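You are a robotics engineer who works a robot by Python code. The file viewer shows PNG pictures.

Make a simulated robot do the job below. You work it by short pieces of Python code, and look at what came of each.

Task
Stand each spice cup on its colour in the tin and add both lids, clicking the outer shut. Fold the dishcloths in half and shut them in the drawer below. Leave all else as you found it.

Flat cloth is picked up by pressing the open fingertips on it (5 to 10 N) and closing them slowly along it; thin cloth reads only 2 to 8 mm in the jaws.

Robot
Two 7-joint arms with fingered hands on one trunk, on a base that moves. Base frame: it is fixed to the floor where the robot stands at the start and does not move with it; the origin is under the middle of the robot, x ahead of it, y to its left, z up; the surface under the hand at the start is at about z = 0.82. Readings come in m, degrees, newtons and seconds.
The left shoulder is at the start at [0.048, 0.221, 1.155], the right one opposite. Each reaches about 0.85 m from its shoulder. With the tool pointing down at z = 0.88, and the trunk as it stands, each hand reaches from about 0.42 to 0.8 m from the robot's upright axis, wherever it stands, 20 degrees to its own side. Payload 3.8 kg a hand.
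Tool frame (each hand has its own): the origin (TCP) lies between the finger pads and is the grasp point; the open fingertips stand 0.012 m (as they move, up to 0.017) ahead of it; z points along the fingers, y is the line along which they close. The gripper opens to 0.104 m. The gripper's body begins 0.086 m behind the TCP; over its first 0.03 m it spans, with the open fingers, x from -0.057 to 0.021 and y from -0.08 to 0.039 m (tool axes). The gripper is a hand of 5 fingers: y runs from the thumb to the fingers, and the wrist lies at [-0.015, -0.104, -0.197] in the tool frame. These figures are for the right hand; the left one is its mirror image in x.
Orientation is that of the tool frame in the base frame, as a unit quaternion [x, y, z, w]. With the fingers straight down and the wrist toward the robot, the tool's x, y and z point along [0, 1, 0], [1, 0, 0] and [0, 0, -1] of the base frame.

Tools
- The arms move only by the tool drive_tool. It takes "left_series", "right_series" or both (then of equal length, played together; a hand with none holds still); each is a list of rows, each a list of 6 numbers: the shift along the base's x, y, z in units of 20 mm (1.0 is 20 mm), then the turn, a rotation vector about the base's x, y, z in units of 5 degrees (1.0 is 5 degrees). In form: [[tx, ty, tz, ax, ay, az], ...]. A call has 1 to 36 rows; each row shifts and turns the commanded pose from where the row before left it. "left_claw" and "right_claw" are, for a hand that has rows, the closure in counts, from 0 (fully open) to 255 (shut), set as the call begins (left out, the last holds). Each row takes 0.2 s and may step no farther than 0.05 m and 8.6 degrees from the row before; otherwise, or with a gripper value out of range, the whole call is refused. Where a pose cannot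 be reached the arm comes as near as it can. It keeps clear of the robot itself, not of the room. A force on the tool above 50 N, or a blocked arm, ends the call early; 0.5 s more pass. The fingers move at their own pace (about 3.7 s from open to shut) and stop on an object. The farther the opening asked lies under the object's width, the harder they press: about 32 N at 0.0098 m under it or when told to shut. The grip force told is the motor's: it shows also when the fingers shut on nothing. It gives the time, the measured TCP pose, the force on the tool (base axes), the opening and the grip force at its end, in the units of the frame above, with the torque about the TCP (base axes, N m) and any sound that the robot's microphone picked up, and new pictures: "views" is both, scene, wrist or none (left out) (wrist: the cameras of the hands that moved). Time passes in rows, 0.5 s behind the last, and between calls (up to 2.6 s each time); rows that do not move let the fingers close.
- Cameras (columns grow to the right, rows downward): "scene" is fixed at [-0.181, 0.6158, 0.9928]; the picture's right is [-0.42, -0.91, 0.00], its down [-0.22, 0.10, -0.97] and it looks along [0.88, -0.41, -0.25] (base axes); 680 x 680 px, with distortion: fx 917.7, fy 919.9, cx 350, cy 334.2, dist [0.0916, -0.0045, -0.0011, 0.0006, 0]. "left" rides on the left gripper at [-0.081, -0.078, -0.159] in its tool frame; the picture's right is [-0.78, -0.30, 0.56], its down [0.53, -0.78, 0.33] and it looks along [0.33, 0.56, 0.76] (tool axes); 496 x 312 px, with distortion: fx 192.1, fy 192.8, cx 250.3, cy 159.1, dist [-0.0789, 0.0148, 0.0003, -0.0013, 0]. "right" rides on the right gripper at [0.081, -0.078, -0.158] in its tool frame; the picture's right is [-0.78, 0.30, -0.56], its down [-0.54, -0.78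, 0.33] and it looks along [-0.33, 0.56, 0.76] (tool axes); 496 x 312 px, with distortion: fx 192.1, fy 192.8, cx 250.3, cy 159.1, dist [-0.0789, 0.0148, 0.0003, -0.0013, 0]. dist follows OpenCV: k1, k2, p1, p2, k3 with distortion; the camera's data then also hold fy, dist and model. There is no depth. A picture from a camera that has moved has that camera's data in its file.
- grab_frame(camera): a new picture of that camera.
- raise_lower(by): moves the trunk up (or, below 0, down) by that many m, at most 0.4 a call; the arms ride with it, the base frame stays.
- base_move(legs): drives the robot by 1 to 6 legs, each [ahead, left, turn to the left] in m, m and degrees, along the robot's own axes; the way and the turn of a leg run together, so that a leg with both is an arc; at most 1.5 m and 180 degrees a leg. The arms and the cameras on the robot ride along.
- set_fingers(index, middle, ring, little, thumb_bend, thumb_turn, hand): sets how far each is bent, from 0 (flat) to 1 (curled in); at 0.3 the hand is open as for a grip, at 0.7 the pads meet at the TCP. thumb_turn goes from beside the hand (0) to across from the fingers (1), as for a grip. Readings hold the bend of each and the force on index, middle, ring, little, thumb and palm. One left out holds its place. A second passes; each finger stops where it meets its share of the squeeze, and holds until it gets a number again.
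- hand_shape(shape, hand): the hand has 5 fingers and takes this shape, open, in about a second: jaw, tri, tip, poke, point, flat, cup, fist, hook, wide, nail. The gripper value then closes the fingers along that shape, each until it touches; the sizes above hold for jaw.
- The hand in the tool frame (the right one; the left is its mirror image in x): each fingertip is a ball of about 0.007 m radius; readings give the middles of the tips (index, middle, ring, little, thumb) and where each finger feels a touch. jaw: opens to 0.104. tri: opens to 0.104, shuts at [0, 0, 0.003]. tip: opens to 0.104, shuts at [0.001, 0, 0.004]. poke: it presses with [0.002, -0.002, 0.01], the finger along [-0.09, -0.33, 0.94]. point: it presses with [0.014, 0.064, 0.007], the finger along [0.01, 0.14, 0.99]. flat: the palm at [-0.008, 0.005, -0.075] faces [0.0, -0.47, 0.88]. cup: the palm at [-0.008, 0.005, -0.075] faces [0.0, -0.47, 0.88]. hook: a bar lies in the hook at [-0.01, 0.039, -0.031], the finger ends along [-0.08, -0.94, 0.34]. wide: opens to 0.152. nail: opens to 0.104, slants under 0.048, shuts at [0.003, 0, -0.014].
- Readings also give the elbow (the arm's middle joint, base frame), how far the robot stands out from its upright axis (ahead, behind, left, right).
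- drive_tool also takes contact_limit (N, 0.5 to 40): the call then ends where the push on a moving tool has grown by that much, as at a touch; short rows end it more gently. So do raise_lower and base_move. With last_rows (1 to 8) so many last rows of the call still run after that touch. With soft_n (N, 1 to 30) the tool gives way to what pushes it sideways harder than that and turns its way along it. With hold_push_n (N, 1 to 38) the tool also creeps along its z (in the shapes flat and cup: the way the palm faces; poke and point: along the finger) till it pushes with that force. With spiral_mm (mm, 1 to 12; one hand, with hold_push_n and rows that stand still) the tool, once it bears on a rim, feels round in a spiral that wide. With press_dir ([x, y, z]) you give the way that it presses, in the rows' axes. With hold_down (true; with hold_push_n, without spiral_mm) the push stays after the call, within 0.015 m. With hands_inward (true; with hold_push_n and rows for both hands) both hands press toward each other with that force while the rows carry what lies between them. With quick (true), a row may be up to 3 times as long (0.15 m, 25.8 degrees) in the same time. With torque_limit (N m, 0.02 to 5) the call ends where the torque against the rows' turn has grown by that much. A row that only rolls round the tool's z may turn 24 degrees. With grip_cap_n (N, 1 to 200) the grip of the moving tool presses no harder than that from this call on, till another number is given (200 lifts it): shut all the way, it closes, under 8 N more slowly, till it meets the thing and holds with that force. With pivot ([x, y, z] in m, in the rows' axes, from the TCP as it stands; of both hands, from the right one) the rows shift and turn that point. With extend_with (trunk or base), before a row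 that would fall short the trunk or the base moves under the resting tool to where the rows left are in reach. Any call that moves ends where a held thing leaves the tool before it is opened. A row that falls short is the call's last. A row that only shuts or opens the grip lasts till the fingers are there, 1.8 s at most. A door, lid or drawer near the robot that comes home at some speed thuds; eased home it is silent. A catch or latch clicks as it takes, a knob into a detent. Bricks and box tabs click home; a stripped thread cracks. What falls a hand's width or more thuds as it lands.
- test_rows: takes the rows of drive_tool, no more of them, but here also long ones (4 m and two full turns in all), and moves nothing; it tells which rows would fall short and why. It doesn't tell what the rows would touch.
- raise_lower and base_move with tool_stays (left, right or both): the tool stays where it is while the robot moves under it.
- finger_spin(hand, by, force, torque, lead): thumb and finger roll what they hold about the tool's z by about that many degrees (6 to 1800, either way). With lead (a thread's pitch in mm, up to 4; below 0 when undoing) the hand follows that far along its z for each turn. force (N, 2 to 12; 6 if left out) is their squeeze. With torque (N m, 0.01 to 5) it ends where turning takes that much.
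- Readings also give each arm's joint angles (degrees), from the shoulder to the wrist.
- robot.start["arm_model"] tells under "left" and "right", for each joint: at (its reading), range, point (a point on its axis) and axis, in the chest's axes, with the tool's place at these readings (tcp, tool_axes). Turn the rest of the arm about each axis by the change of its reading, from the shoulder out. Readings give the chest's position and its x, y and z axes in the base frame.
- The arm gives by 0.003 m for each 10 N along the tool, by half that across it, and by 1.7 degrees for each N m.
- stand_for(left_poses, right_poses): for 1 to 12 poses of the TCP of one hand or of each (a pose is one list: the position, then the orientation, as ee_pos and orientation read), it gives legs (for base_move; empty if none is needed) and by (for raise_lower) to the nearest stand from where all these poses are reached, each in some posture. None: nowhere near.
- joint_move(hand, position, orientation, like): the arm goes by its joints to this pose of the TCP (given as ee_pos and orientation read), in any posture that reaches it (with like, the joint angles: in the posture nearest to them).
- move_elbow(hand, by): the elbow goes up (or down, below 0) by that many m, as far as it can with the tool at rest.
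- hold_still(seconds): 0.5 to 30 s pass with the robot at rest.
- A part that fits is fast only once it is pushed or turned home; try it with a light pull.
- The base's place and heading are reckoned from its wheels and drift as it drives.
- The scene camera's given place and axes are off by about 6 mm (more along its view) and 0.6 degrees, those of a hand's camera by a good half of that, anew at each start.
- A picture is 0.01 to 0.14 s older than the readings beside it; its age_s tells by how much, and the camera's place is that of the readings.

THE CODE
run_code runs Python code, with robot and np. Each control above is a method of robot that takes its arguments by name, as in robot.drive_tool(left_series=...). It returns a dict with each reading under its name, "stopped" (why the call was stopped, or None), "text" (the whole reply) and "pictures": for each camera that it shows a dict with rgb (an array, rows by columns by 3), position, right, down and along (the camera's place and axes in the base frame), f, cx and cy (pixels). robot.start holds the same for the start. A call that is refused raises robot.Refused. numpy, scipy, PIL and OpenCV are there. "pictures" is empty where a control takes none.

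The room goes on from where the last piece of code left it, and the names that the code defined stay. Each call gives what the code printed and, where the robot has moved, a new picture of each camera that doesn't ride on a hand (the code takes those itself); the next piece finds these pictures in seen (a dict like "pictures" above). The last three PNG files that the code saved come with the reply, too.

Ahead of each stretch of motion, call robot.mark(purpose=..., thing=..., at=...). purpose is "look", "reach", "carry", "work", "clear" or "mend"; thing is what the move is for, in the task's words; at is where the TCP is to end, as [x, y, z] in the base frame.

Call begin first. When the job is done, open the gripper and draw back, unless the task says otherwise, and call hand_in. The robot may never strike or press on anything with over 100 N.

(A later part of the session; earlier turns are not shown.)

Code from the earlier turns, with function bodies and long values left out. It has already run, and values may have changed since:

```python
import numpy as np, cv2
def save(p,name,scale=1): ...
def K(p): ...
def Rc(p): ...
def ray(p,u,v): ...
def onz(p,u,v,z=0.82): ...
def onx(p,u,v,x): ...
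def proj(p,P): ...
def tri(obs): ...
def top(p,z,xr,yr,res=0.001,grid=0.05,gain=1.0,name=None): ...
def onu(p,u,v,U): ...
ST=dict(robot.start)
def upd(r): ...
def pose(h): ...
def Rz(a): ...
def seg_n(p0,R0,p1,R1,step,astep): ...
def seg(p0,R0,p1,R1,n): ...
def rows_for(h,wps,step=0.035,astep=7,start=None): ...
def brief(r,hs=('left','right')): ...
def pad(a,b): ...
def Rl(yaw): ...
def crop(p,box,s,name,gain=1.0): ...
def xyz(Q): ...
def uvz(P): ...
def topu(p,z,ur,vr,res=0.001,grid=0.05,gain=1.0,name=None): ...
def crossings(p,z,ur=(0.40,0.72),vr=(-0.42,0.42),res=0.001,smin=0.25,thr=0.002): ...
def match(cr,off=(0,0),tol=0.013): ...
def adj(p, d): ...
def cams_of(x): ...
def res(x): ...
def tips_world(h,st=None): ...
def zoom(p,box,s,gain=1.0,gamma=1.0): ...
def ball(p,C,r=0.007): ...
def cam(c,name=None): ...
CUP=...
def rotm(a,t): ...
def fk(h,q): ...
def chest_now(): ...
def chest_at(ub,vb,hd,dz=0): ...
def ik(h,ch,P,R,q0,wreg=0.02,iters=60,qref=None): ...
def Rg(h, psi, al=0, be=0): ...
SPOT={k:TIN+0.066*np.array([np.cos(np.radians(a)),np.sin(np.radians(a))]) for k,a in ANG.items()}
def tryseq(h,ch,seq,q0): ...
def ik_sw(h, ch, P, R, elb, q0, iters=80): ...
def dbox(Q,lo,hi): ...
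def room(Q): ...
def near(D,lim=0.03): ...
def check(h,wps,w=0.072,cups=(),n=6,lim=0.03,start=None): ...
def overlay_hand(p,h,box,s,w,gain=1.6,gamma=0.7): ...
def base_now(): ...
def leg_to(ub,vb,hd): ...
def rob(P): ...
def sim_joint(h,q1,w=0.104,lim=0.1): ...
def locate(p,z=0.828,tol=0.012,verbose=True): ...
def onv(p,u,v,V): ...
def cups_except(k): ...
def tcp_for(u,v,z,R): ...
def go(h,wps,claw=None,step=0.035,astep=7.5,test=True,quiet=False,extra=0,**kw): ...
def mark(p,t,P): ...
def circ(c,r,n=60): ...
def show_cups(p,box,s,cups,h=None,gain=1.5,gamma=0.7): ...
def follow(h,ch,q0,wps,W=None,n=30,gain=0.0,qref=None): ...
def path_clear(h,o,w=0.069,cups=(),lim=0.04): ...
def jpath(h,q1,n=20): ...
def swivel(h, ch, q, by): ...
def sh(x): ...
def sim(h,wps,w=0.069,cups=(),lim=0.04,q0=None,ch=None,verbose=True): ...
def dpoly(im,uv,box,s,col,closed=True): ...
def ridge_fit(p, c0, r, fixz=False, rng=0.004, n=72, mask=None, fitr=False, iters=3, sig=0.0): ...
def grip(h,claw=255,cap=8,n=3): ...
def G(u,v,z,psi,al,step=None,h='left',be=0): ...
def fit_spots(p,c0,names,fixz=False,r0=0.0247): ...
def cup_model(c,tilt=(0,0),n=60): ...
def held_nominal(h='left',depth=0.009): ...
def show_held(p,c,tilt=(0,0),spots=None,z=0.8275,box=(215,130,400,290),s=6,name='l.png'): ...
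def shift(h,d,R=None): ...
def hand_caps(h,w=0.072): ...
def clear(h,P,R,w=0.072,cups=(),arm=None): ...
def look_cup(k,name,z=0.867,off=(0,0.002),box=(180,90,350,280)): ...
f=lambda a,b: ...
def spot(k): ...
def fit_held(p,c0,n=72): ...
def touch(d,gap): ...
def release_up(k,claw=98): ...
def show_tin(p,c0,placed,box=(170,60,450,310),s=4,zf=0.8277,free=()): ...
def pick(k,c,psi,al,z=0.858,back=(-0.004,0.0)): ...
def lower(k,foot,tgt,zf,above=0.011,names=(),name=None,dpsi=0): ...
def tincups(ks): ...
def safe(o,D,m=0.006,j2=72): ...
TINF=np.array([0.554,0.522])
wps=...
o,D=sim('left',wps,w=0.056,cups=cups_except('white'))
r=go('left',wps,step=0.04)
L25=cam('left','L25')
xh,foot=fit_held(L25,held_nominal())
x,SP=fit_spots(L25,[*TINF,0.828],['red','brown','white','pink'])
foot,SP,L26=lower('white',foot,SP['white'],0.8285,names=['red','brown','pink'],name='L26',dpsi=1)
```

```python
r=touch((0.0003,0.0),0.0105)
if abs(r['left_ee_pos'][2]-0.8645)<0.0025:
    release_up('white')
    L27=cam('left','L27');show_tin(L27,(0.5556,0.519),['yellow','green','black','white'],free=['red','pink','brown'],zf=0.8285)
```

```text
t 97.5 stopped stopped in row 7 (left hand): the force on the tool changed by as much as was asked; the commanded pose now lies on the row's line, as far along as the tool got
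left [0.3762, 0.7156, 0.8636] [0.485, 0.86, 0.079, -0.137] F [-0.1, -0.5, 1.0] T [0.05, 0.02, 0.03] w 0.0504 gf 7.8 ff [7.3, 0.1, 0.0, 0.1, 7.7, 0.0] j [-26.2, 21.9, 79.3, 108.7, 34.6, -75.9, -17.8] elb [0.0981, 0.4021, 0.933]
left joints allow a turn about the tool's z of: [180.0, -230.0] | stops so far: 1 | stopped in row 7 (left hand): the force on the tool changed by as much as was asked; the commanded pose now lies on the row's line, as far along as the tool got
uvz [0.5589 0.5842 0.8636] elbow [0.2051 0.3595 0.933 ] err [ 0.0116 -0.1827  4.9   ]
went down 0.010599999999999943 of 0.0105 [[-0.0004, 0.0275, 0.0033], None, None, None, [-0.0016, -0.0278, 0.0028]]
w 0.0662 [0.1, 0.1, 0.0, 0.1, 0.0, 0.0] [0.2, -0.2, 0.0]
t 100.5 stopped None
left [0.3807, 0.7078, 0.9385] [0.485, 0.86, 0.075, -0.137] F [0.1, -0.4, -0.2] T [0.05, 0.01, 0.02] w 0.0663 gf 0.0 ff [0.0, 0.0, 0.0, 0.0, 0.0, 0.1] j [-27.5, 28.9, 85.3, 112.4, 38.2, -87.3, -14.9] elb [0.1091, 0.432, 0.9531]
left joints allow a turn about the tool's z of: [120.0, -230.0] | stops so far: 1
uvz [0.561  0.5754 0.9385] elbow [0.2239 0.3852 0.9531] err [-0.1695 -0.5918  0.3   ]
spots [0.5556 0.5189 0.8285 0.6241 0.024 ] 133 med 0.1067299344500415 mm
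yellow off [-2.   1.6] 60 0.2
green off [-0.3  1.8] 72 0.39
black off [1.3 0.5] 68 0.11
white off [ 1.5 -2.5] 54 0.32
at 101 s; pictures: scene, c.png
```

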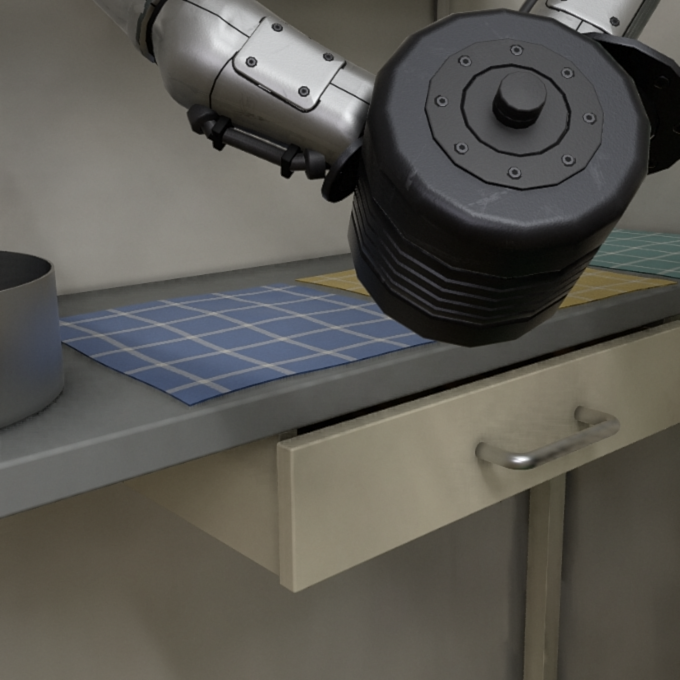

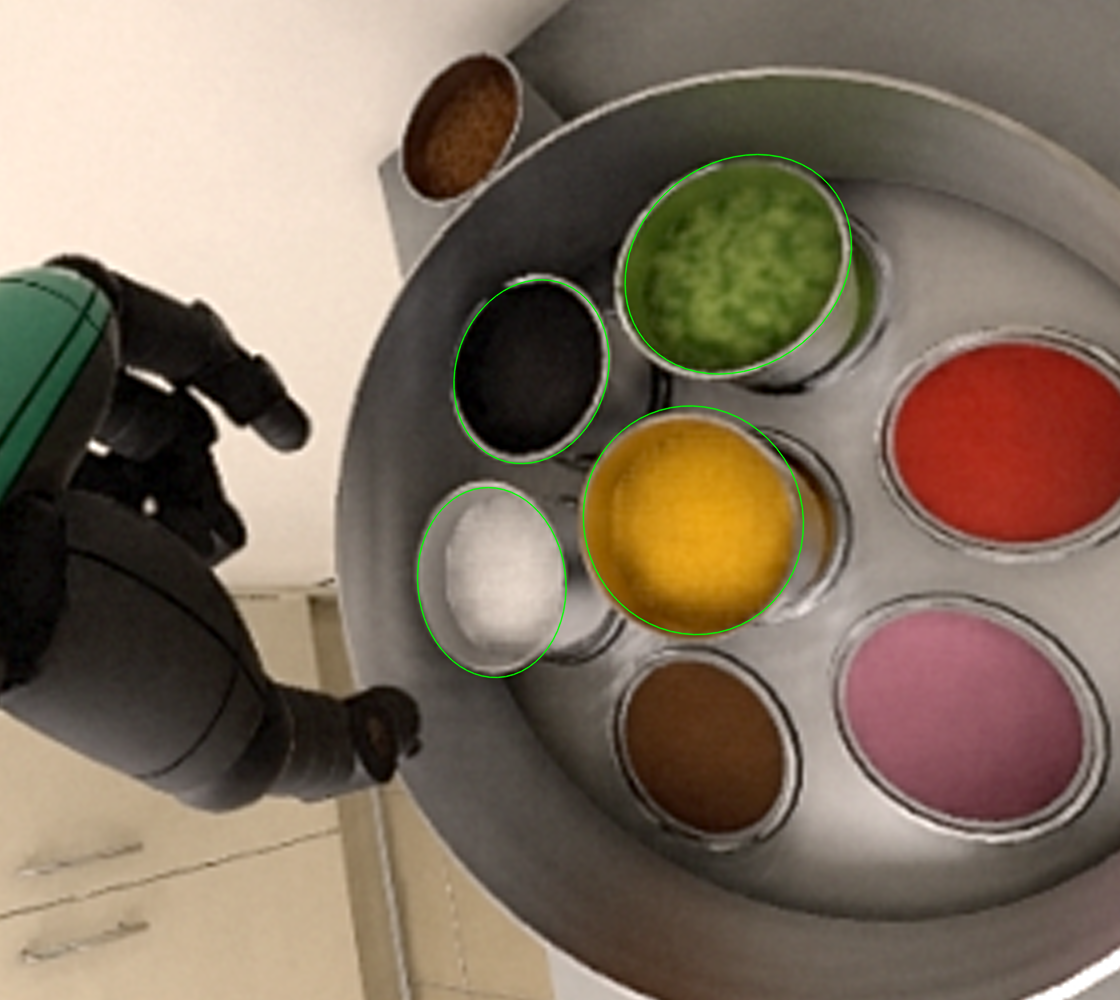

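```python
wps=[G(0.54,0.47,0.94,25,6),G(0.56,0.37,0.925,42,-8),G(0.64,0.345,0.895,58,-15),G(0.715,0.362,0.884,66,-16,0.025)]
o,D=sim('left',wps,cups=list(CUP.items()))
w2=[G(*CUP['red'],0.86,66,-16),G(0.72,0.365,0.875,65,-16),G(0.64,0.345,0.885,45,-16),G(0.555,0.345,0.915,15,-16),G(0.545,0.37,0.945,0,-16),G(*spot('red'),0.945,-10,-16),G(*spot('red'),0.862,-10,-16)]
o2,D2=sim('left',w2,w=0.06,cups=cups_except('red'),q0=o[-1][0])
```

```text
wp 0 [ -22.   21.   82.  131.   37. -100.    5.] elb [0.21 0.35 0.92] err 0.0001
  wp 1 [ -14.   13.   68.  143.   23. -104.   32.] elb [0.22 0.3  0.89] err 0.0001
  wp 2 [  -5.   16.   50.  133.    4. -100.   52.] elb [0.27 0.28 0.88] err 0.0001
  wp 3 [  5.  24.  43. 116.  -4. -97.  60.] elb [0.33 0.28 0.89] err 0.0001
   {'wall': (0.0307, 'index', 39), 'shelf': (0.0238, 'wrist', 3), 'counter': (0.0199, 'elbow', 39), 'tin': (0.0235, 'index', 17), 'red': (0.0105, 'index', 39)}
  wp 0 [  6.  24.  42. 111.  -4. -92.  61.] elb [0.34 0.28 0.89] err 0.0001
  wp 1 [  5.  23.  43. 115.  -3. -95.  60.] elb [0.33 0.29 0.89] err 0.0001
  wp 2 [ -9.  15.  56. 132.  16. -92.  42.] elb [0.25 0.29 0.88] err 0.0001
  wp 3 [-19.  10.  77. 138.  53. -95.  11.] elb [0.19 0.3  0.9 ] err 0.0001
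  wp 4 [ -20.   19.   85.  129.   69. -102.   -1.] elb [0.22 0.34 0.91] err 0.0001
  wp 5 [ -22.   31.   90.  105.   76. -104.  -20.] elb [0.25 0.38 0.95] err 0.0001
  wp 6 [-21.  23.  83. 103.  71. -96. -29.] elb [0.23 0.35 0.92] err 0.0001
   {'wall': (0.016, 'index', 9), 'shelf': (0.0387, 'wrist', 52), 'counter': (0.0183, 'elbow', 9), 'tin': (0.0117, 'index', 69), 'black': (0.0367, 'little', 69), 'yellow': (0.0249, 'ring', 69), 'green': (0.0074, 'index', 69)}
at 101 s; pictures: none, as the robot has not moved
```

```python
safe(o,D)
mark('reach','red spice cup',G(*CUP['red'],0.86,66,-16)[0])
r=go('left',wps,claw=88)
L28,c,c2=look_cup('red','L28',off=(0.002,0.0))
```

```text
t 103.8 stopped None
left [0.5865, 0.546, 0.8883] [0.067, 0.988, -0.009, 0.138] F [-0.1, 0.1, 0.1] T [-0.02, -0.02, -0.01] w 0.0699 gf 0.0 ff [0.1, 0.1, 0.0, 0.1, 0.0, 0.1] j [5.6, 23.3, 43.3, 116.2, -4.1, -97.6, 59.9] elb [0.2449, 0.3639, 0.891]
left joints allow a turn about the tool's z of: [250.0, -170.0] | stops so far: 1
uvz [0.7143 0.3632 0.8883] elbow [0.3357 0.2823 0.891 ] err [0.0704 0.7891 0.455 ]
2 centre [0.6339 0.3326 0.8285] offset [ 0.001  -0.0023 -0.0007 -0.0514] rms px 6.30565232969136e-11
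fixz [0.7322 0.3683 0.867  0.0287] 59 0.13355979451052014
fixr [0.732  0.367  0.8699 0.0283] 59 0.1454709613018888
at 104 s; pictures: scene, l.png
```

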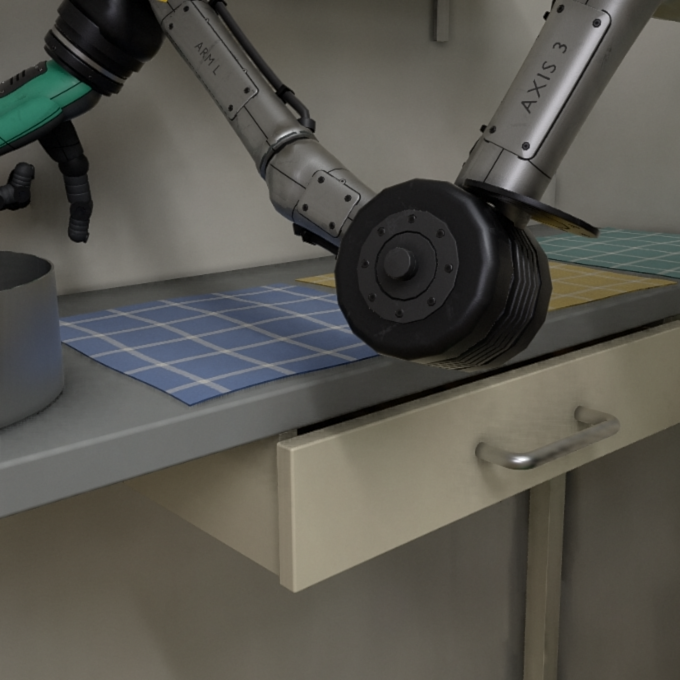

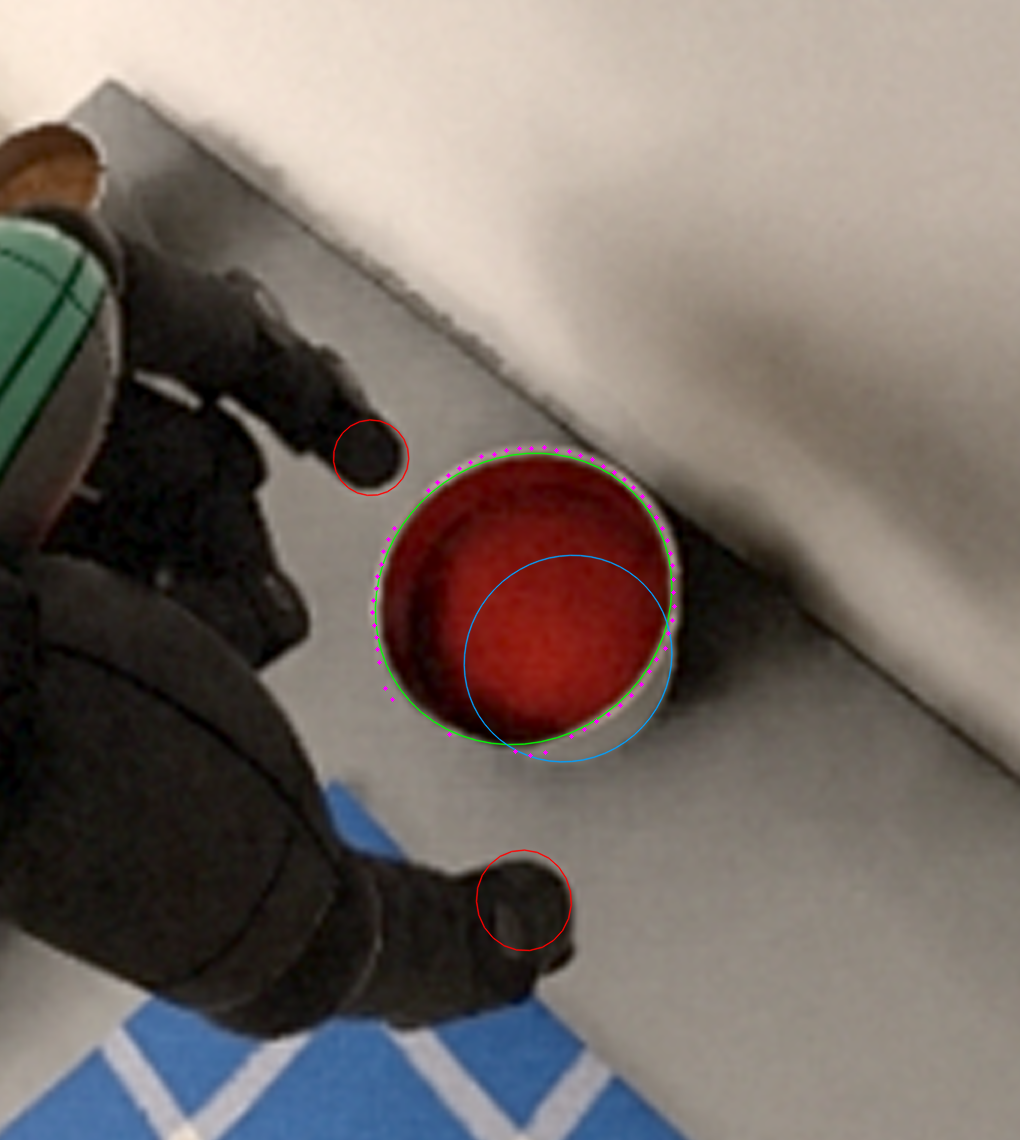

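```python
pick('red',(0.733,0.369),66,-16,z=0.859,back=(-0.003,-0.001))
TINF=np.array([0.555,0.521])
wps=[G(0.722,0.366,0.874,65,-16,0.01),G(0.64,0.345,0.885,45,-16),G(0.555,0.34,0.915,15,-16),G(0.548,0.37,0.946,0,-16),G(*spot('red'),0.943,-8,-16,0.025)]
o,D=sim('left',wps,w=0.056,cups=cups_except('red'));safe(o,D)
mark('carry','red spice cup',G(*spot('red'),0.86,-8,-16)[0])
r=go('left',wps,step=0.04);print(r['left_touch'])
L29=cam('left','L29');xh,foot=fit_held(L29,held_nominal())
x,SP=fit_spots(L29,[*TINF,0.828],['red','pink'],fixz=True)
show_held(L29,xh[:3],xh[3:],spots=SP,z=x[2],box=(150,70,390,290),s=5)
```

```text
wp 0 [  7.  24.  43. 112.  -4. -95.  60.] elb [0.34 0.28 0.89] err 0.0001
  wp 1 [  6.  23.  42. 111.  -4. -92.  61.] elb [0.34 0.28 0.89] err 0.0001
   {'wall': (0.0128, 'index', 19), 'counter': (0.0159, 'elbow', 9), 'red': (0.005, 'index', 12)}
t 105.6 stopped None
left [0.6014, 0.556, 0.8621] [0.068, 0.988, -0.008, 0.138] F [0.0, 0.0, -0.2] T [-0.01, -0.01, 0.01] w 0.0699 gf 0.1 ff [0.0, 0.0, 0.1, 0.1, 0.0, 0.0] j [5.7, 23.7, 42.0, 110.6, -4.3, -92.4, 61.6] elb [0.2459, 0.365, 0.8912]
left joints allow a turn about the tool's z of: [240.0, -160.0] | stops so far: 1
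uvz [0.7314 0.3687 0.8621] elbow [0.337  0.2831 0.8912] err [-0.4028 -0.9012 -0.745 ]
t 107.1 stopped None
left [0.6011, 0.5563, 0.8621] [0.068, 0.988, -0.008, 0.138] F [-0.1, 0.3, 0.1] T [-0.03, -0.01, 0.0] w 0.0496 gf 8.0 ff [7.2, 0.1, 0.0, 0.1, 7.3, 0.0] j [5.6, 23.6, 42.1, 110.7, -4.3, -92.4, 61.5] elb [0.2459, 0.365, 0.8912]
left joints allow a turn about the tool's z of: [240.0, -160.0] | stops so far: 1
{'left_fingertips': [[-0.0001, 0.0309, 0.0038], [0.0087, -0.0037, -0.0536], [0.0237, -0.0071, -0.0618], [0.0365, -0.0078, -0.0674], [-0.0004, -0.0339, 0.0037]], 'left_touch': [[0.0, 0.0271, 0.003], None, None, None, [-0.0001, -0.029, 0.0034]]}
  wp 0 [  5.  24.  43. 114.  -3. -95.  60.] elb [0.33 0.29 0.89] err 0.0001
  wp 1 [ -9.  15.  56. 132.  16. -92.  42.] elb [0.25 0.29 0.88] err 0.0001
  wp 2 [-19.  10.  76. 138.  53. -95.  12.] elb [0.19 0.3  0.9 ] err 0.0001
  wp 3 [ -20.   20.   84.  128.   69. -102.   -1.] elb [0.22 0.34 0.92] err 0.0001
  wp 4 [ -22.   30.   90.  107.   75. -103.  -19.] elb [0.24 0.38 0.94] err 0.0001
   {'wall': (0.0177, 'index', 0), 'shelf': (0.0371, 'wrist', 42), 'counter': (0.0186, 'elbow', 0), 'tin': (0.0347, 'little', 19)}
t 110.6 stopped None
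left [0.4085, 0.5916, 0.9469] [0.65, 0.746, -0.095, 0.105] F [-0.1, -0.1, -0.5] T [0.02, -0.04, 0.01] w 0.049 gf 7.4 ff [7.8, 0.0, 0.0, 0.0, 7.7, 0.0] j [-29.0, 30.5, 89.0, 106.1, 79.9, -98.4, -17.2] elb [0.106, 0.439, 0.962]
left joints allow a turn about the tool's z of: [90.0, -110.0] | stops so far: 1
uvz [0.5557 0.4561 0.9469] elbow [0.2229 0.3928 0.962 ] err [0.5682 0.1554 0.055 ]
[[-0.0009, 0.0272, 0.0037], None, None, None, [-0.0007, -0.0299, 0.0031]]
held rim [0.5524 0.4557 0.9522] tilt [-0.5649  1.9096] foot [0.5511 0.4553 0.9122] n 52 nominal [0.5541 0.4546 0.9529]
spots [0.5569 0.5231 0.828  0.6857 0.0246] 66 med 0.31078223565169855 mm
at 111 s; pictures: scene, l.png
```

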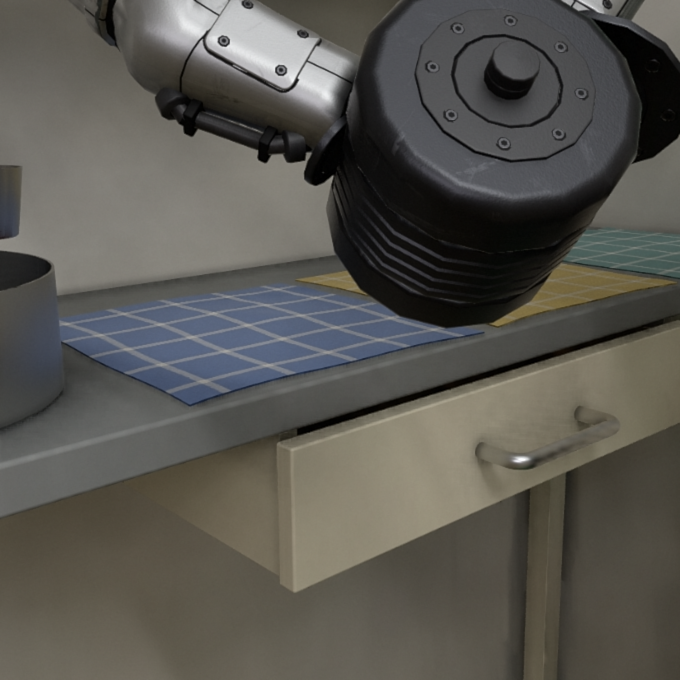

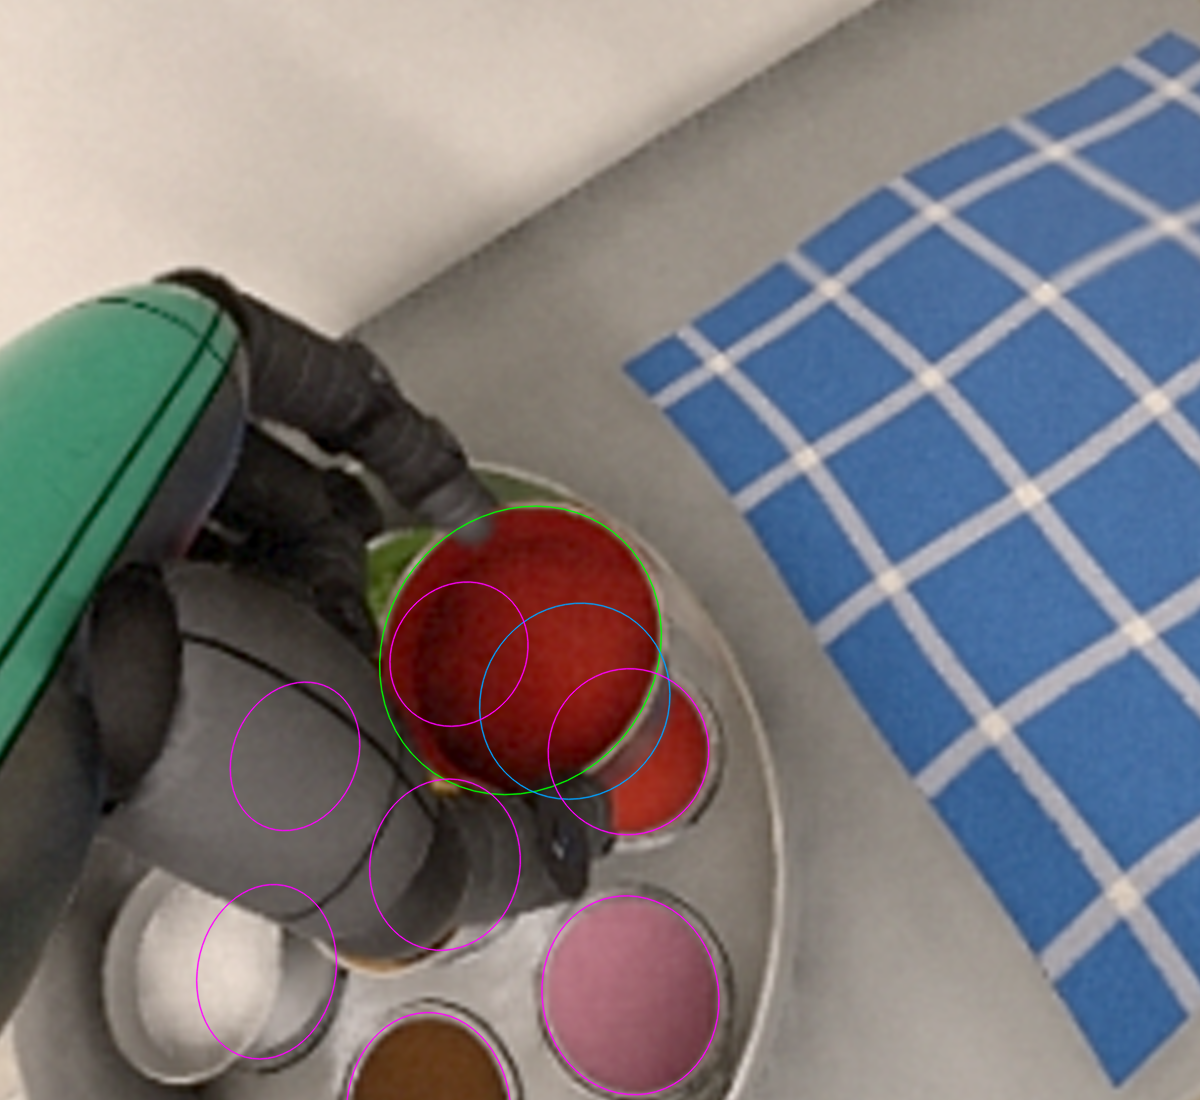

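```python
x,SP=fit_spots(L29,[0.5569,0.523,0.828],['red','pink','brown'],r0=0.024)
print(SP['red'])
foot=np.array([0.5518,0.4555,0.9122])
foot,SP,L30=lower('red',foot,SP['red'],0.828,names=['pink','brown'],name='L30',dpsi=0)
```

```text
spots [0.5562 0.5228 0.8281 0.6371 0.0239] 101 med 0.2047344769865178 mm
[0.5569 0.4568]
t 112.0 stopped None
left [0.4132, 0.5942, 0.8736] [0.65, 0.746, -0.095, 0.104] F [-0.3, 0.0, -0.2] T [0.01, -0.03, 0.01] w 0.049 gf 8.6 ff [7.4, 0.0, 0.0, 0.0, 7.5, 0.0] j [-27.0, 25.0, 81.8, 102.8, 75.4, -91.1, -24.5] elb [0.1009, 0.4158, 0.942]
left joints allow a turn about the tool's z of: [120.0, -140.0] | stops so far: 1
uvz [0.561  0.4573 0.8736] elbow [0.2116 0.3719 0.942 ] err [ 0.1063 -0.0232 -0.1   ]
held rim [0.5579 0.4571 0.8774] tilt [-0.259   0.9183] foot [0.5573 0.4569 0.8374] n 57 nominal [0.5599 0.4563 0.8793]
spots [0.5557 0.5252 0.828  1.3056 0.0258] 63 med 0.3019782129474995 mm
left to go [-0.0001  0.0023] 0.00944963345264671
at 112 s; pictures: scene, l.png
```

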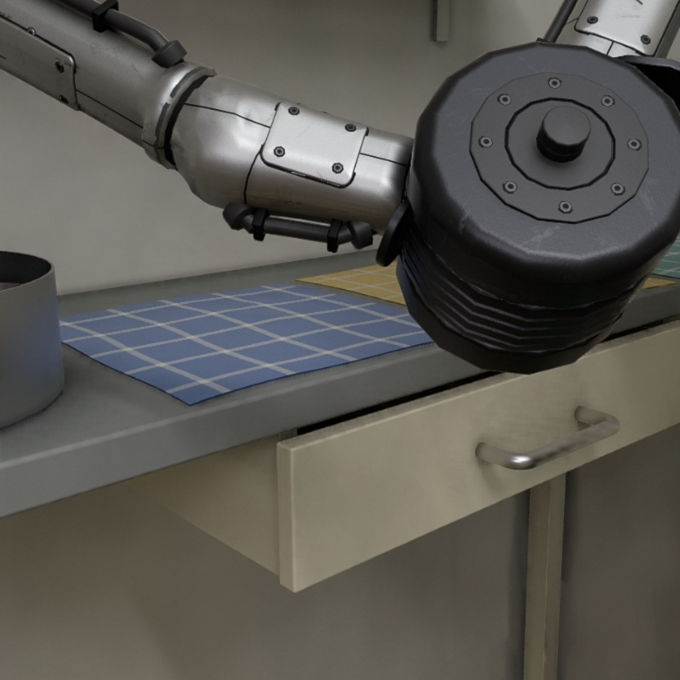

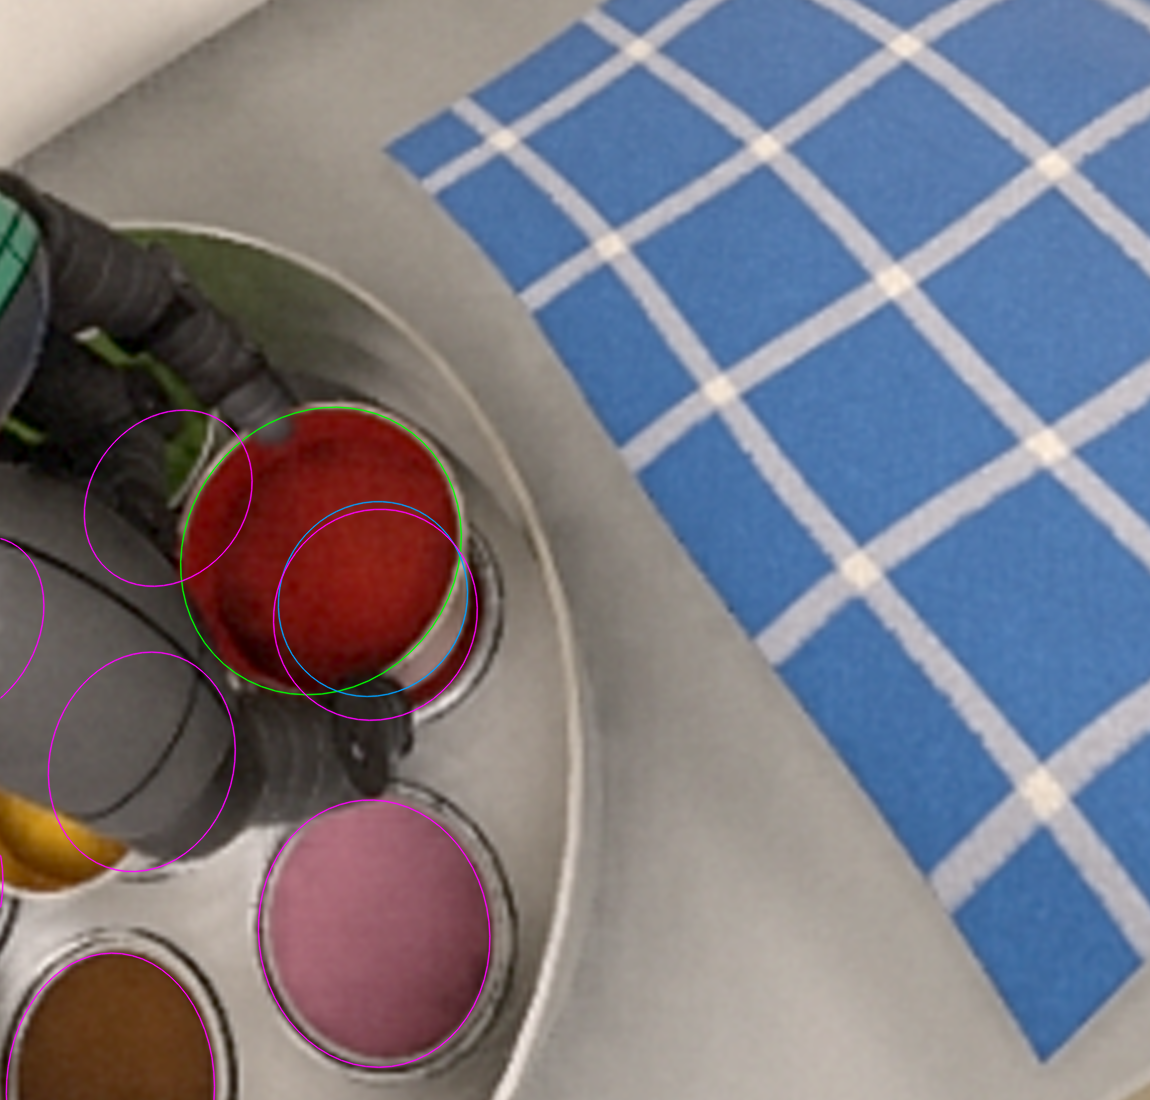

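```python
r=touch((-0.0002,0.0),0.0100)
if abs(r['left_ee_pos'][2]-0.864)<0.0025:
    release_up('red')
    L31=cam('left','L31');show_tin(L31,(0.5562,0.5228),['red','green','white'],free=['pink','brown'],zf=0.828,box=(130,100,380,310))
    wps=[G(0.545,0.35,0.93,-25,-4),G(0.60,0.2,0.895,-55,6),G(0.66,-0.06,0.888,-85,11),G(0.708,-0.166,0.884,-92,12,0.025)]
    for by in(0,0.02):
        q0=swivel('left',chest_now(),ST['left_joint angles'],by)[-1][0] if by else None
        o,D=sim('left',wps,cups=list(CUP.items()),q0=q0);print(max(x[0][1] for x in o))
```

```text
t 114.1 stopped stopped in row 8 (left hand): the force on the tool changed by as much as was asked; the commanded pose now lies on the row's line, as far along as the tool got
left [0.4128, 0.5941, 0.8631] [0.65, 0.746, -0.095, 0.104] F [-0.3, 0.1, 0.0] T [-0.01, -0.05, 0.01] w 0.0491 gf 8.0 ff [7.4, 0.0, 0.0, 0.0, 7.5, 0.1] j [-26.8, 24.0, 81.0, 102.3, 74.9, -90.1, -25.7] elb [0.1001, 0.4118, 0.9391]
left joints allow a turn about the tool's z of: [120.0, -150.0] | stops so far: 1 | stopped in row 8 (left hand): the force on the tool changed by as much as was asked; the commanded pose now lies on the row's line, as far along as the tool got
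uvz [0.5606 0.4573 0.8631] elbow [0.2097 0.3683 0.9391] err [-0.2077 -0.0449  4.5   ]
went down 0.010500000000000065 of 0.01 [[0.0004, 0.0268, 0.0034], None, None, None, [0.0004, -0.0291, 0.0031]]
w 0.0673 [0.0, 0.0, 0.1, 0.0, 0.0, 0.1] [-0.4, 0.0, 0.1]
t 117.1 stopped None
left [0.412, 0.6014, 0.9379] [0.65, 0.747, -0.095, 0.103] F [-0.2, -0.1, -0.1] T [0.01, -0.05, 0.01] w 0.0674 gf 0.1 ff [0.0, 0.0, 0.0, 0.0, 0.0, 0.0] j [-28.6, 31.2, 88.1, 103.5, 78.9, -97.3, -19.0] elb [0.11, 0.4409, 0.9619]
left joints allow a turn about the tool's z of: [90.0, -110.0] | stops so far: 1
uvz [0.5618 0.4645 0.9379] elbow [0.2273 0.3935 0.9619] err [ 0.1667 -0.2791  0.2   ]
spots [0.5559 0.5251 0.828  0.6212 0.0256] 70 med 0.3857700213584329 mm
red off [ 0.3 -1.4] 67 0.14
green off [ 0.3 -0.4] 53 0.31
white off [ 1.7 -4.4] 43 0.35
  wp 0 [-30.  23.  80. 129.  76. -96. -21.] elb [0.2  0.37 0.94] err 0.0001
  wp 1 [-25.  35.  50. 133.  69. -84. -29.] elb [0.26 0.38 0.95] err 0.0001
  wp 2 [ 31.  47. -18. 112.  62. -76. -27.] elb [0.46 0.3  0.97] err 0.0001
  wp 3 [ 51.  30. -31.  88.  58. -76. -38.] elb [0.5  0.19 0.98] err 0.0001
   {'wall': (0.0247, 'little', 39), 'shelf': (0.0135, 'wrist', 14), 'tin': (0.0267, 'thumb', 3), 'pink': (0.0113, 'index', 38)}
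54.75355536403035
  wp 0 [-38.  24.  80. 129.  81. -89. -20.] elb [0.18 0.39 0.97] err 0.0001
  wp 1 [-32.  40.  52. 133.  73. -78. -27.] elb [0.26 0.41 0.98] err 0.0001
  wp 2 [ 36.  55. -26. 112.  67. -69. -24.] elb [0.47 0.32 1.01] err 0.0001
  wp 3 [ 54.  34. -37.  88.  63. -72. -36.] elb [0.51 0.2  1.  ] err 0.0001
   {'wall': (0.0247, 'little', 39), 'shelf': (0.0135, 'wrist', 14), 'tin': (0.0267, 'thumb', 3), 'pink': (0.0113, 'index', 38)}
72.07701563075649
at 117 s; pictures: scene, c.png
```

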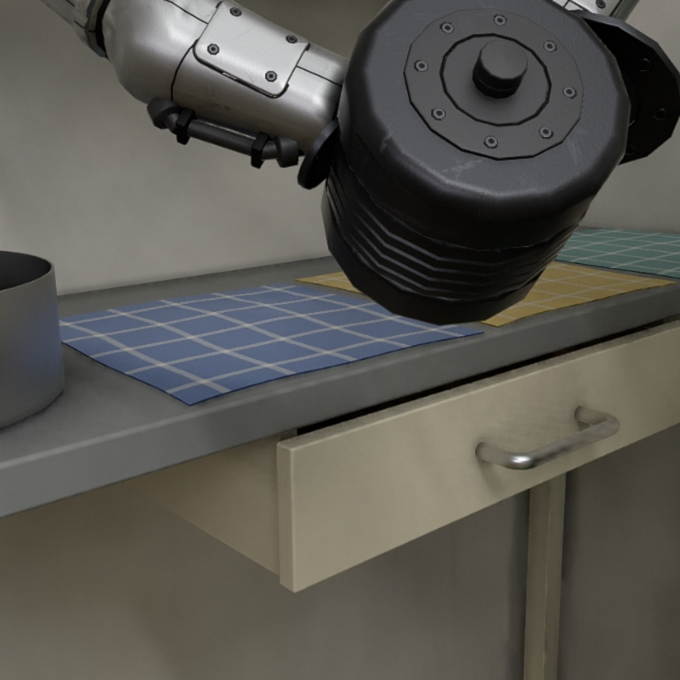

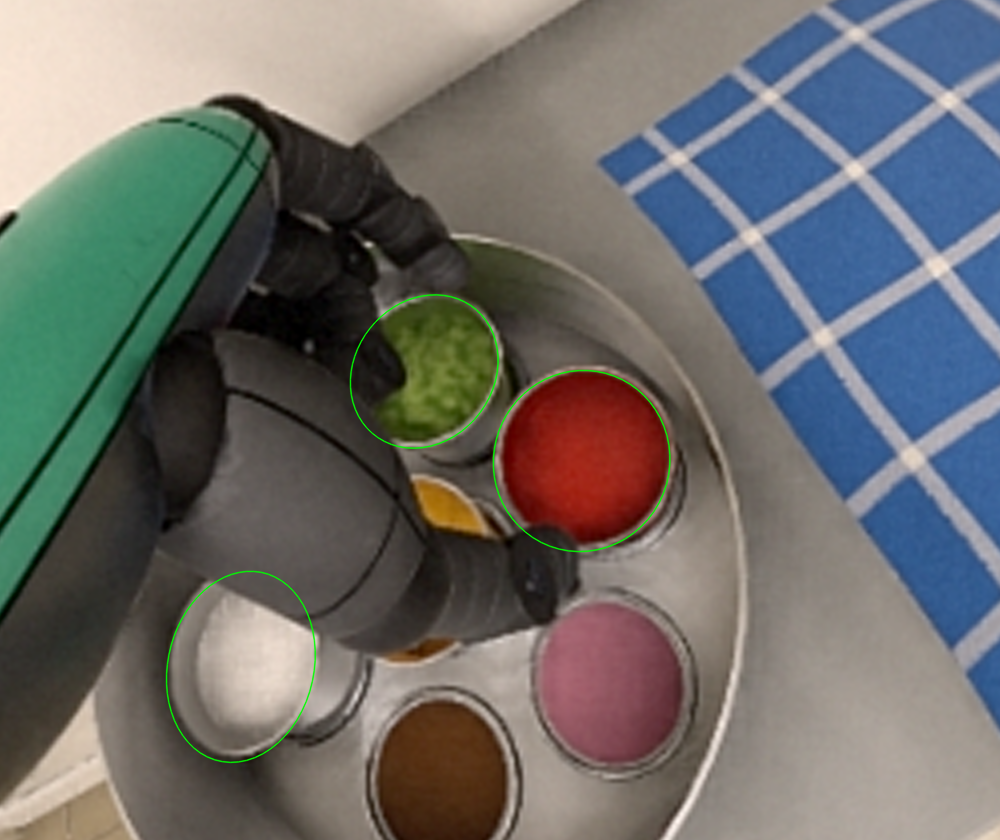

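```python
wps=[G(0.545,0.39,0.937,-20,-7),G(0.54,0.30,0.905,-35,0),G(0.59,0.18,0.885,-55,6),G(0.66,-0.06,0.885,-85,11),G(0.708,-0.166,0.884,-92,12,0.025)]
o,D=sim('left',wps,cups=list(CUP.items()));safe(o,D)
mark('reach','pink spice cup',G(*CUP['pink'],0.86,-92,12)[0])
r=go('left',wps,claw=88,step=0.04)
L32,c,c2=look_cup('pink','L32',off=(0.003,0.002))
```

```text
wp 0 [-30.  25.  84. 122.  78. -97. -21.] elb [0.2  0.38 0.95] err 0.0001
  wp 1 [-30.  19.  71. 136.  73. -92. -27.] elb [0.18 0.36 0.94] err 0.0001
  wp 2 [-24.  32.  46. 136.  65. -84. -27.] elb [0.25 0.37 0.94] err 0.0001
  wp 3 [ 29.  44. -15. 112.  60. -78. -29.] elb [0.45 0.29 0.96] err 0.0001
  wp 4 [ 50.  28. -28.  88.  56. -77. -39.] elb [0.49 0.18 0.97] err 0.0001
   {'wall': (0.0247, 'little', 49), 'shelf': (0.0261, 'wrist', 9), 'tin': (0.03, 'thumb', 5), 'pink': (0.0108, 'index', 47)}
t 121.7 stopped None
left [0.7257, 0.0348, 0.888] [0.988, 0.119, 0.102, -0.011] F [-0.1, 0.0, -0.1] T [-0.01, -0.02, 0.0] w 0.0691 gf 0.1 ff [0.0, 0.1, 0.0, 0.1, 0.0, 0.1] j [49.7, 27.5, -27.2, 87.3, 56.1, -77.8, -40.0] elb [0.4229, 0.3089, 0.971]
left joints allow a turn about the tool's z of: [90.0, -170.0] | stops so far: 1
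uvz [ 0.7072 -0.1666  0.888 ] elbow [0.4917 0.1804 0.971 ] err [ 0.1779 -0.5806  0.0874]
15 centre [ 0.5895 -0.1856  0.8282] offset [ 0.0029  0.0022 -0.0001 -0.1292] rms px 0.2838633179907019
fixz [ 0.729  -0.1753  0.867   0.0288] 66 0.18520023877480613
fixr [ 0.7266 -0.1736  0.8699  0.0283] 66 0.18631831889013617
at 122 s; pictures: scene, l.png
```

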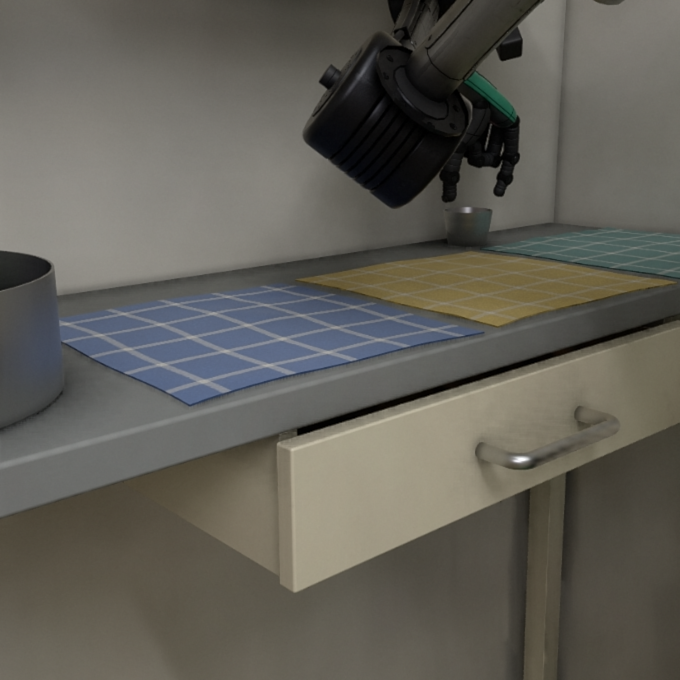

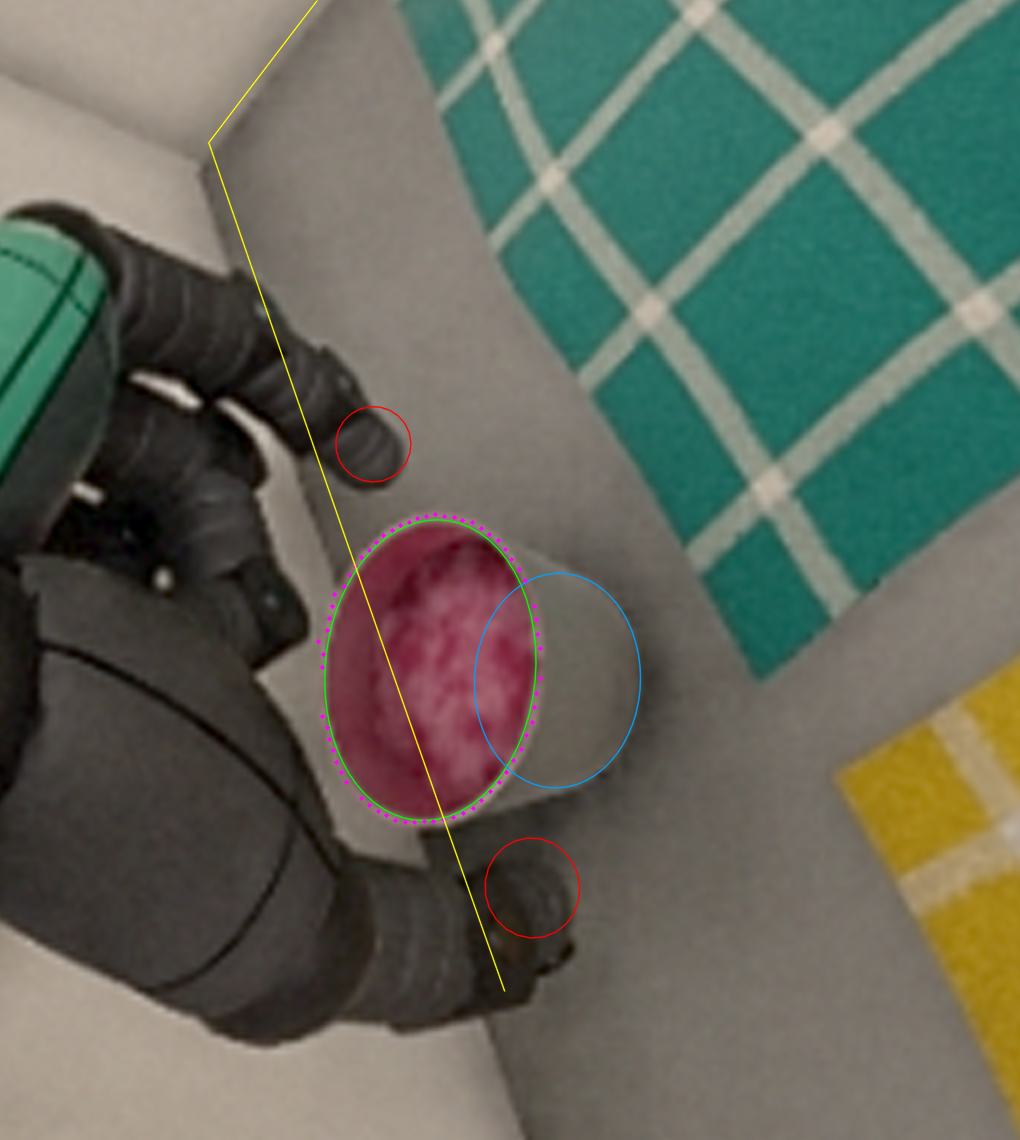

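```python
pick('pink',(0.728,-0.176),-90,10,z=0.860)
TINF=np.array([0.556,0.523])
wps=[G(0.717,-0.172,0.874,-90,10,0.01),G(0.63,-0.03,0.882,-80,10),G(0.55,0.22,0.89,-62,9),G(0.50,0.32,0.935,-60,8),G(0.495,0.37,0.946,-60,7),G(*spot('pink'),0.943,-61,6,0.025)]
o,D=sim('left',wps,w=0.056,cups=cups_except('pink'));safe(o,D)
mark('carry','pink spice cup',G(*spot('pink'),0.86,-61,6)[0])
r=go('left',wps,step=0.04);print(r['left_touch'])
L33=cam('left','L33');xh,foot=fit_held(L33,held_nominal())
x,SP=fit_spots(L33,[*TINF,0.828],['pink','brown'],fixz=True,r0=0.024)
show_held(L33,xh[:3],xh[3:],spots=SP,z=x[2],box=(180,100,400,310),s=5)
```

```text
wp 0 [ 52.  25. -28.  80.  55. -76. -40.] elb [0.5  0.16 0.98] err 0.0001
  wp 1 [ 52.  25. -28.  79.  55. -75. -42.] elb [0.49 0.16 0.97] err 0.0001
   {'wall': (0.0017, 'little', 19), 'pink': (0.0058, 'thumb', 14)}
t 123.6 stopped None
left [0.7473, 0.0315, 0.8637] [0.986, 0.138, 0.088, -0.013] F [0.0, 0.0, -0.1] T [0.0, -0.01, 0.0] w 0.0691 gf 0.1 ff [0.1, 0.0, 0.1, 0.1, 0.0, 0.0] j [51.7, 24.6, -28.2, 78.8, 55.0, -74.7, -41.9] elb [0.429, 0.293, 0.974]
left joints allow a turn about the tool's z of: [60.0, -180.0] | stops so far: 1
uvz [ 0.727  -0.1757  0.8637] elbow [0.4931 0.1634 0.974 ] err [-0.343   0.2095 -0.2392]
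t 124.9 stopped None
left [0.7475, 0.0317, 0.8635] [0.986, 0.139, 0.088, -0.013] F [-0.1, -0.1, 0.0] T [0.01, -0.02, 0.01] w 0.0503 gf 7.9 ff [7.6, 0.1, 0.1, 0.1, 7.6, 0.0] j [51.7, 24.6, -28.2, 78.8, 55.0, -74.7, -41.9] elb [0.429, 0.293, 0.974]
left joints allow a turn about the tool's z of: [60.0, -180.0] | stops so far: 1
{'left_fingertips': [[0.0001, 0.0317, 0.0048], [0.0095, -0.0032, -0.0542], [0.0242, -0.0067, -0.0613], [0.0368, -0.0081, -0.0672], [-0.0004, -0.0328, 0.0034]], 'left_touch': [[-0.0001, 0.0286, 0.0036], None, None, None, [0.0004, -0.0266, 0.0028]]}
  wp 0 [ 51.  26. -28.  83.  55. -77. -39.] elb [0.49 0.17 0.97] err 0.0000
  wp 1 [ 18.  48.  -8. 122.  59. -77. -22.] elb [0.42 0.32 0.96] err 0.0000
  wp 2 [-36.  26.  59. 140.  76. -83. -42.] elb [0.2  0.38 0.96] err 0.0001
  wp 3 [-40.  19.  83. 135.  93. -96. -53.] elb [0.15 0.38 0.97] err 0.0001
  wp 4 [ -41.   22.   88.  127.   97. -100.  -59.] elb [0.16 0.39 0.98] err 0.0001
  wp 5 [ -44.   32.   93.  100.   97. -106.  -76.] elb [0.19 0.42 1.01] err 0.0001
   {'wall': (0.0031, 'little', 0), 'shelf': (0.0312, 'wrist', 26), 'bracket': (0.0323, 'wrist', 0), 'counter': (0.028, 'thumb', 0), 'tin': (0.0385, 'index', 57)}
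Traceback (most recent call last):
  File "code62", line 5, in <module>
    o,D=sim('left',wps,w=0.056,cups=cups_except('pink'));safe(o,D)
                                                         ~~~~^^^^^
  File "code52", line 4, in safe
    assert min([v[0] for v in D.values()]+[1])>m,D
           ^^^^^^^^^^^^^^^^^^^^^^^^^^^^^^^^^^^^^
AssertionError: {'wall': (0.0031, 'little', 0), 'shelf': (0.0312, 'wrist', 26), 'bracket': (0.0323, 'wrist', 0), 'counter': (0.028, 'thumb', 0), 'tin': (0.0385, 'index', 57)}
at 125 s; pictures: scene
```

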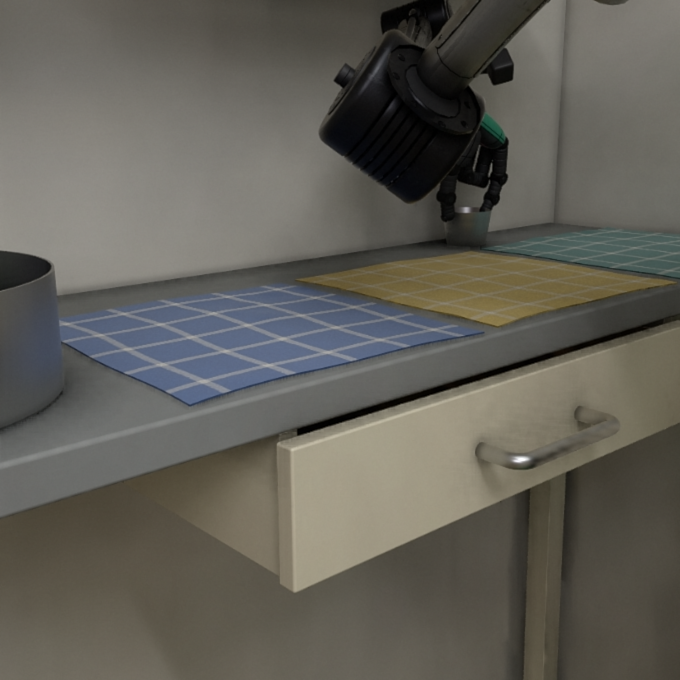

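```python
mark('carry','pink spice cup',G(*spot('pink'),0.86,-61,6)[0])
r=go('left',wps,step=0.04);print(r['left_touch'])
L33=cam('left','L33');xh,foot=fit_held(L33,held_nominal())
x,SP=fit_spots(L33,[*TINF,0.828],['pink','brown'],fixz=True,r0=0.024)
show_held(L33,xh[:3],xh[3:],spots=SP,z=x[2],box=(180,100,400,310),s=5)
```

```text
t 130.4 stopped None
left [0.344, 0.6096, 0.9465] [0.923, 0.382, 0.047, -0.018] F [-0.1, -0.2, -0.7] T [0.03, 0.0, 0.01] w 0.0494 gf 8.2 ff [7.8, 0.0, 0.0, 0.0, 7.7, 0.0] j [-45.0, 32.0, 93.4, 99.1, 98.6, -105.2, -76.0] elb [0.065, 0.456, 1.012]
left joints allow a turn about the tool's z of: [50.0, -150.0] | stops so far: 1
uvz [0.4987 0.4912 0.9465] elbow [0.1882 0.4204 1.012 ] err [-0.1601  1.3778 -0.4781]
[[-0.0012, 0.0283, 0.0036], None, None, None, [-0.001, -0.0267, 0.0034]]
held rim [0.5002 0.4935 0.9472] tilt [-1.5549  0.9115] foot [0.4996 0.4925 0.9072] n 46 nominal [0.4984 0.4901 0.9519]
spots [0.5559 0.5235 0.828  0.1894 0.0237] 57 med 0.14418316048331498 mm
at 130 s; pictures: scene, l.png
```

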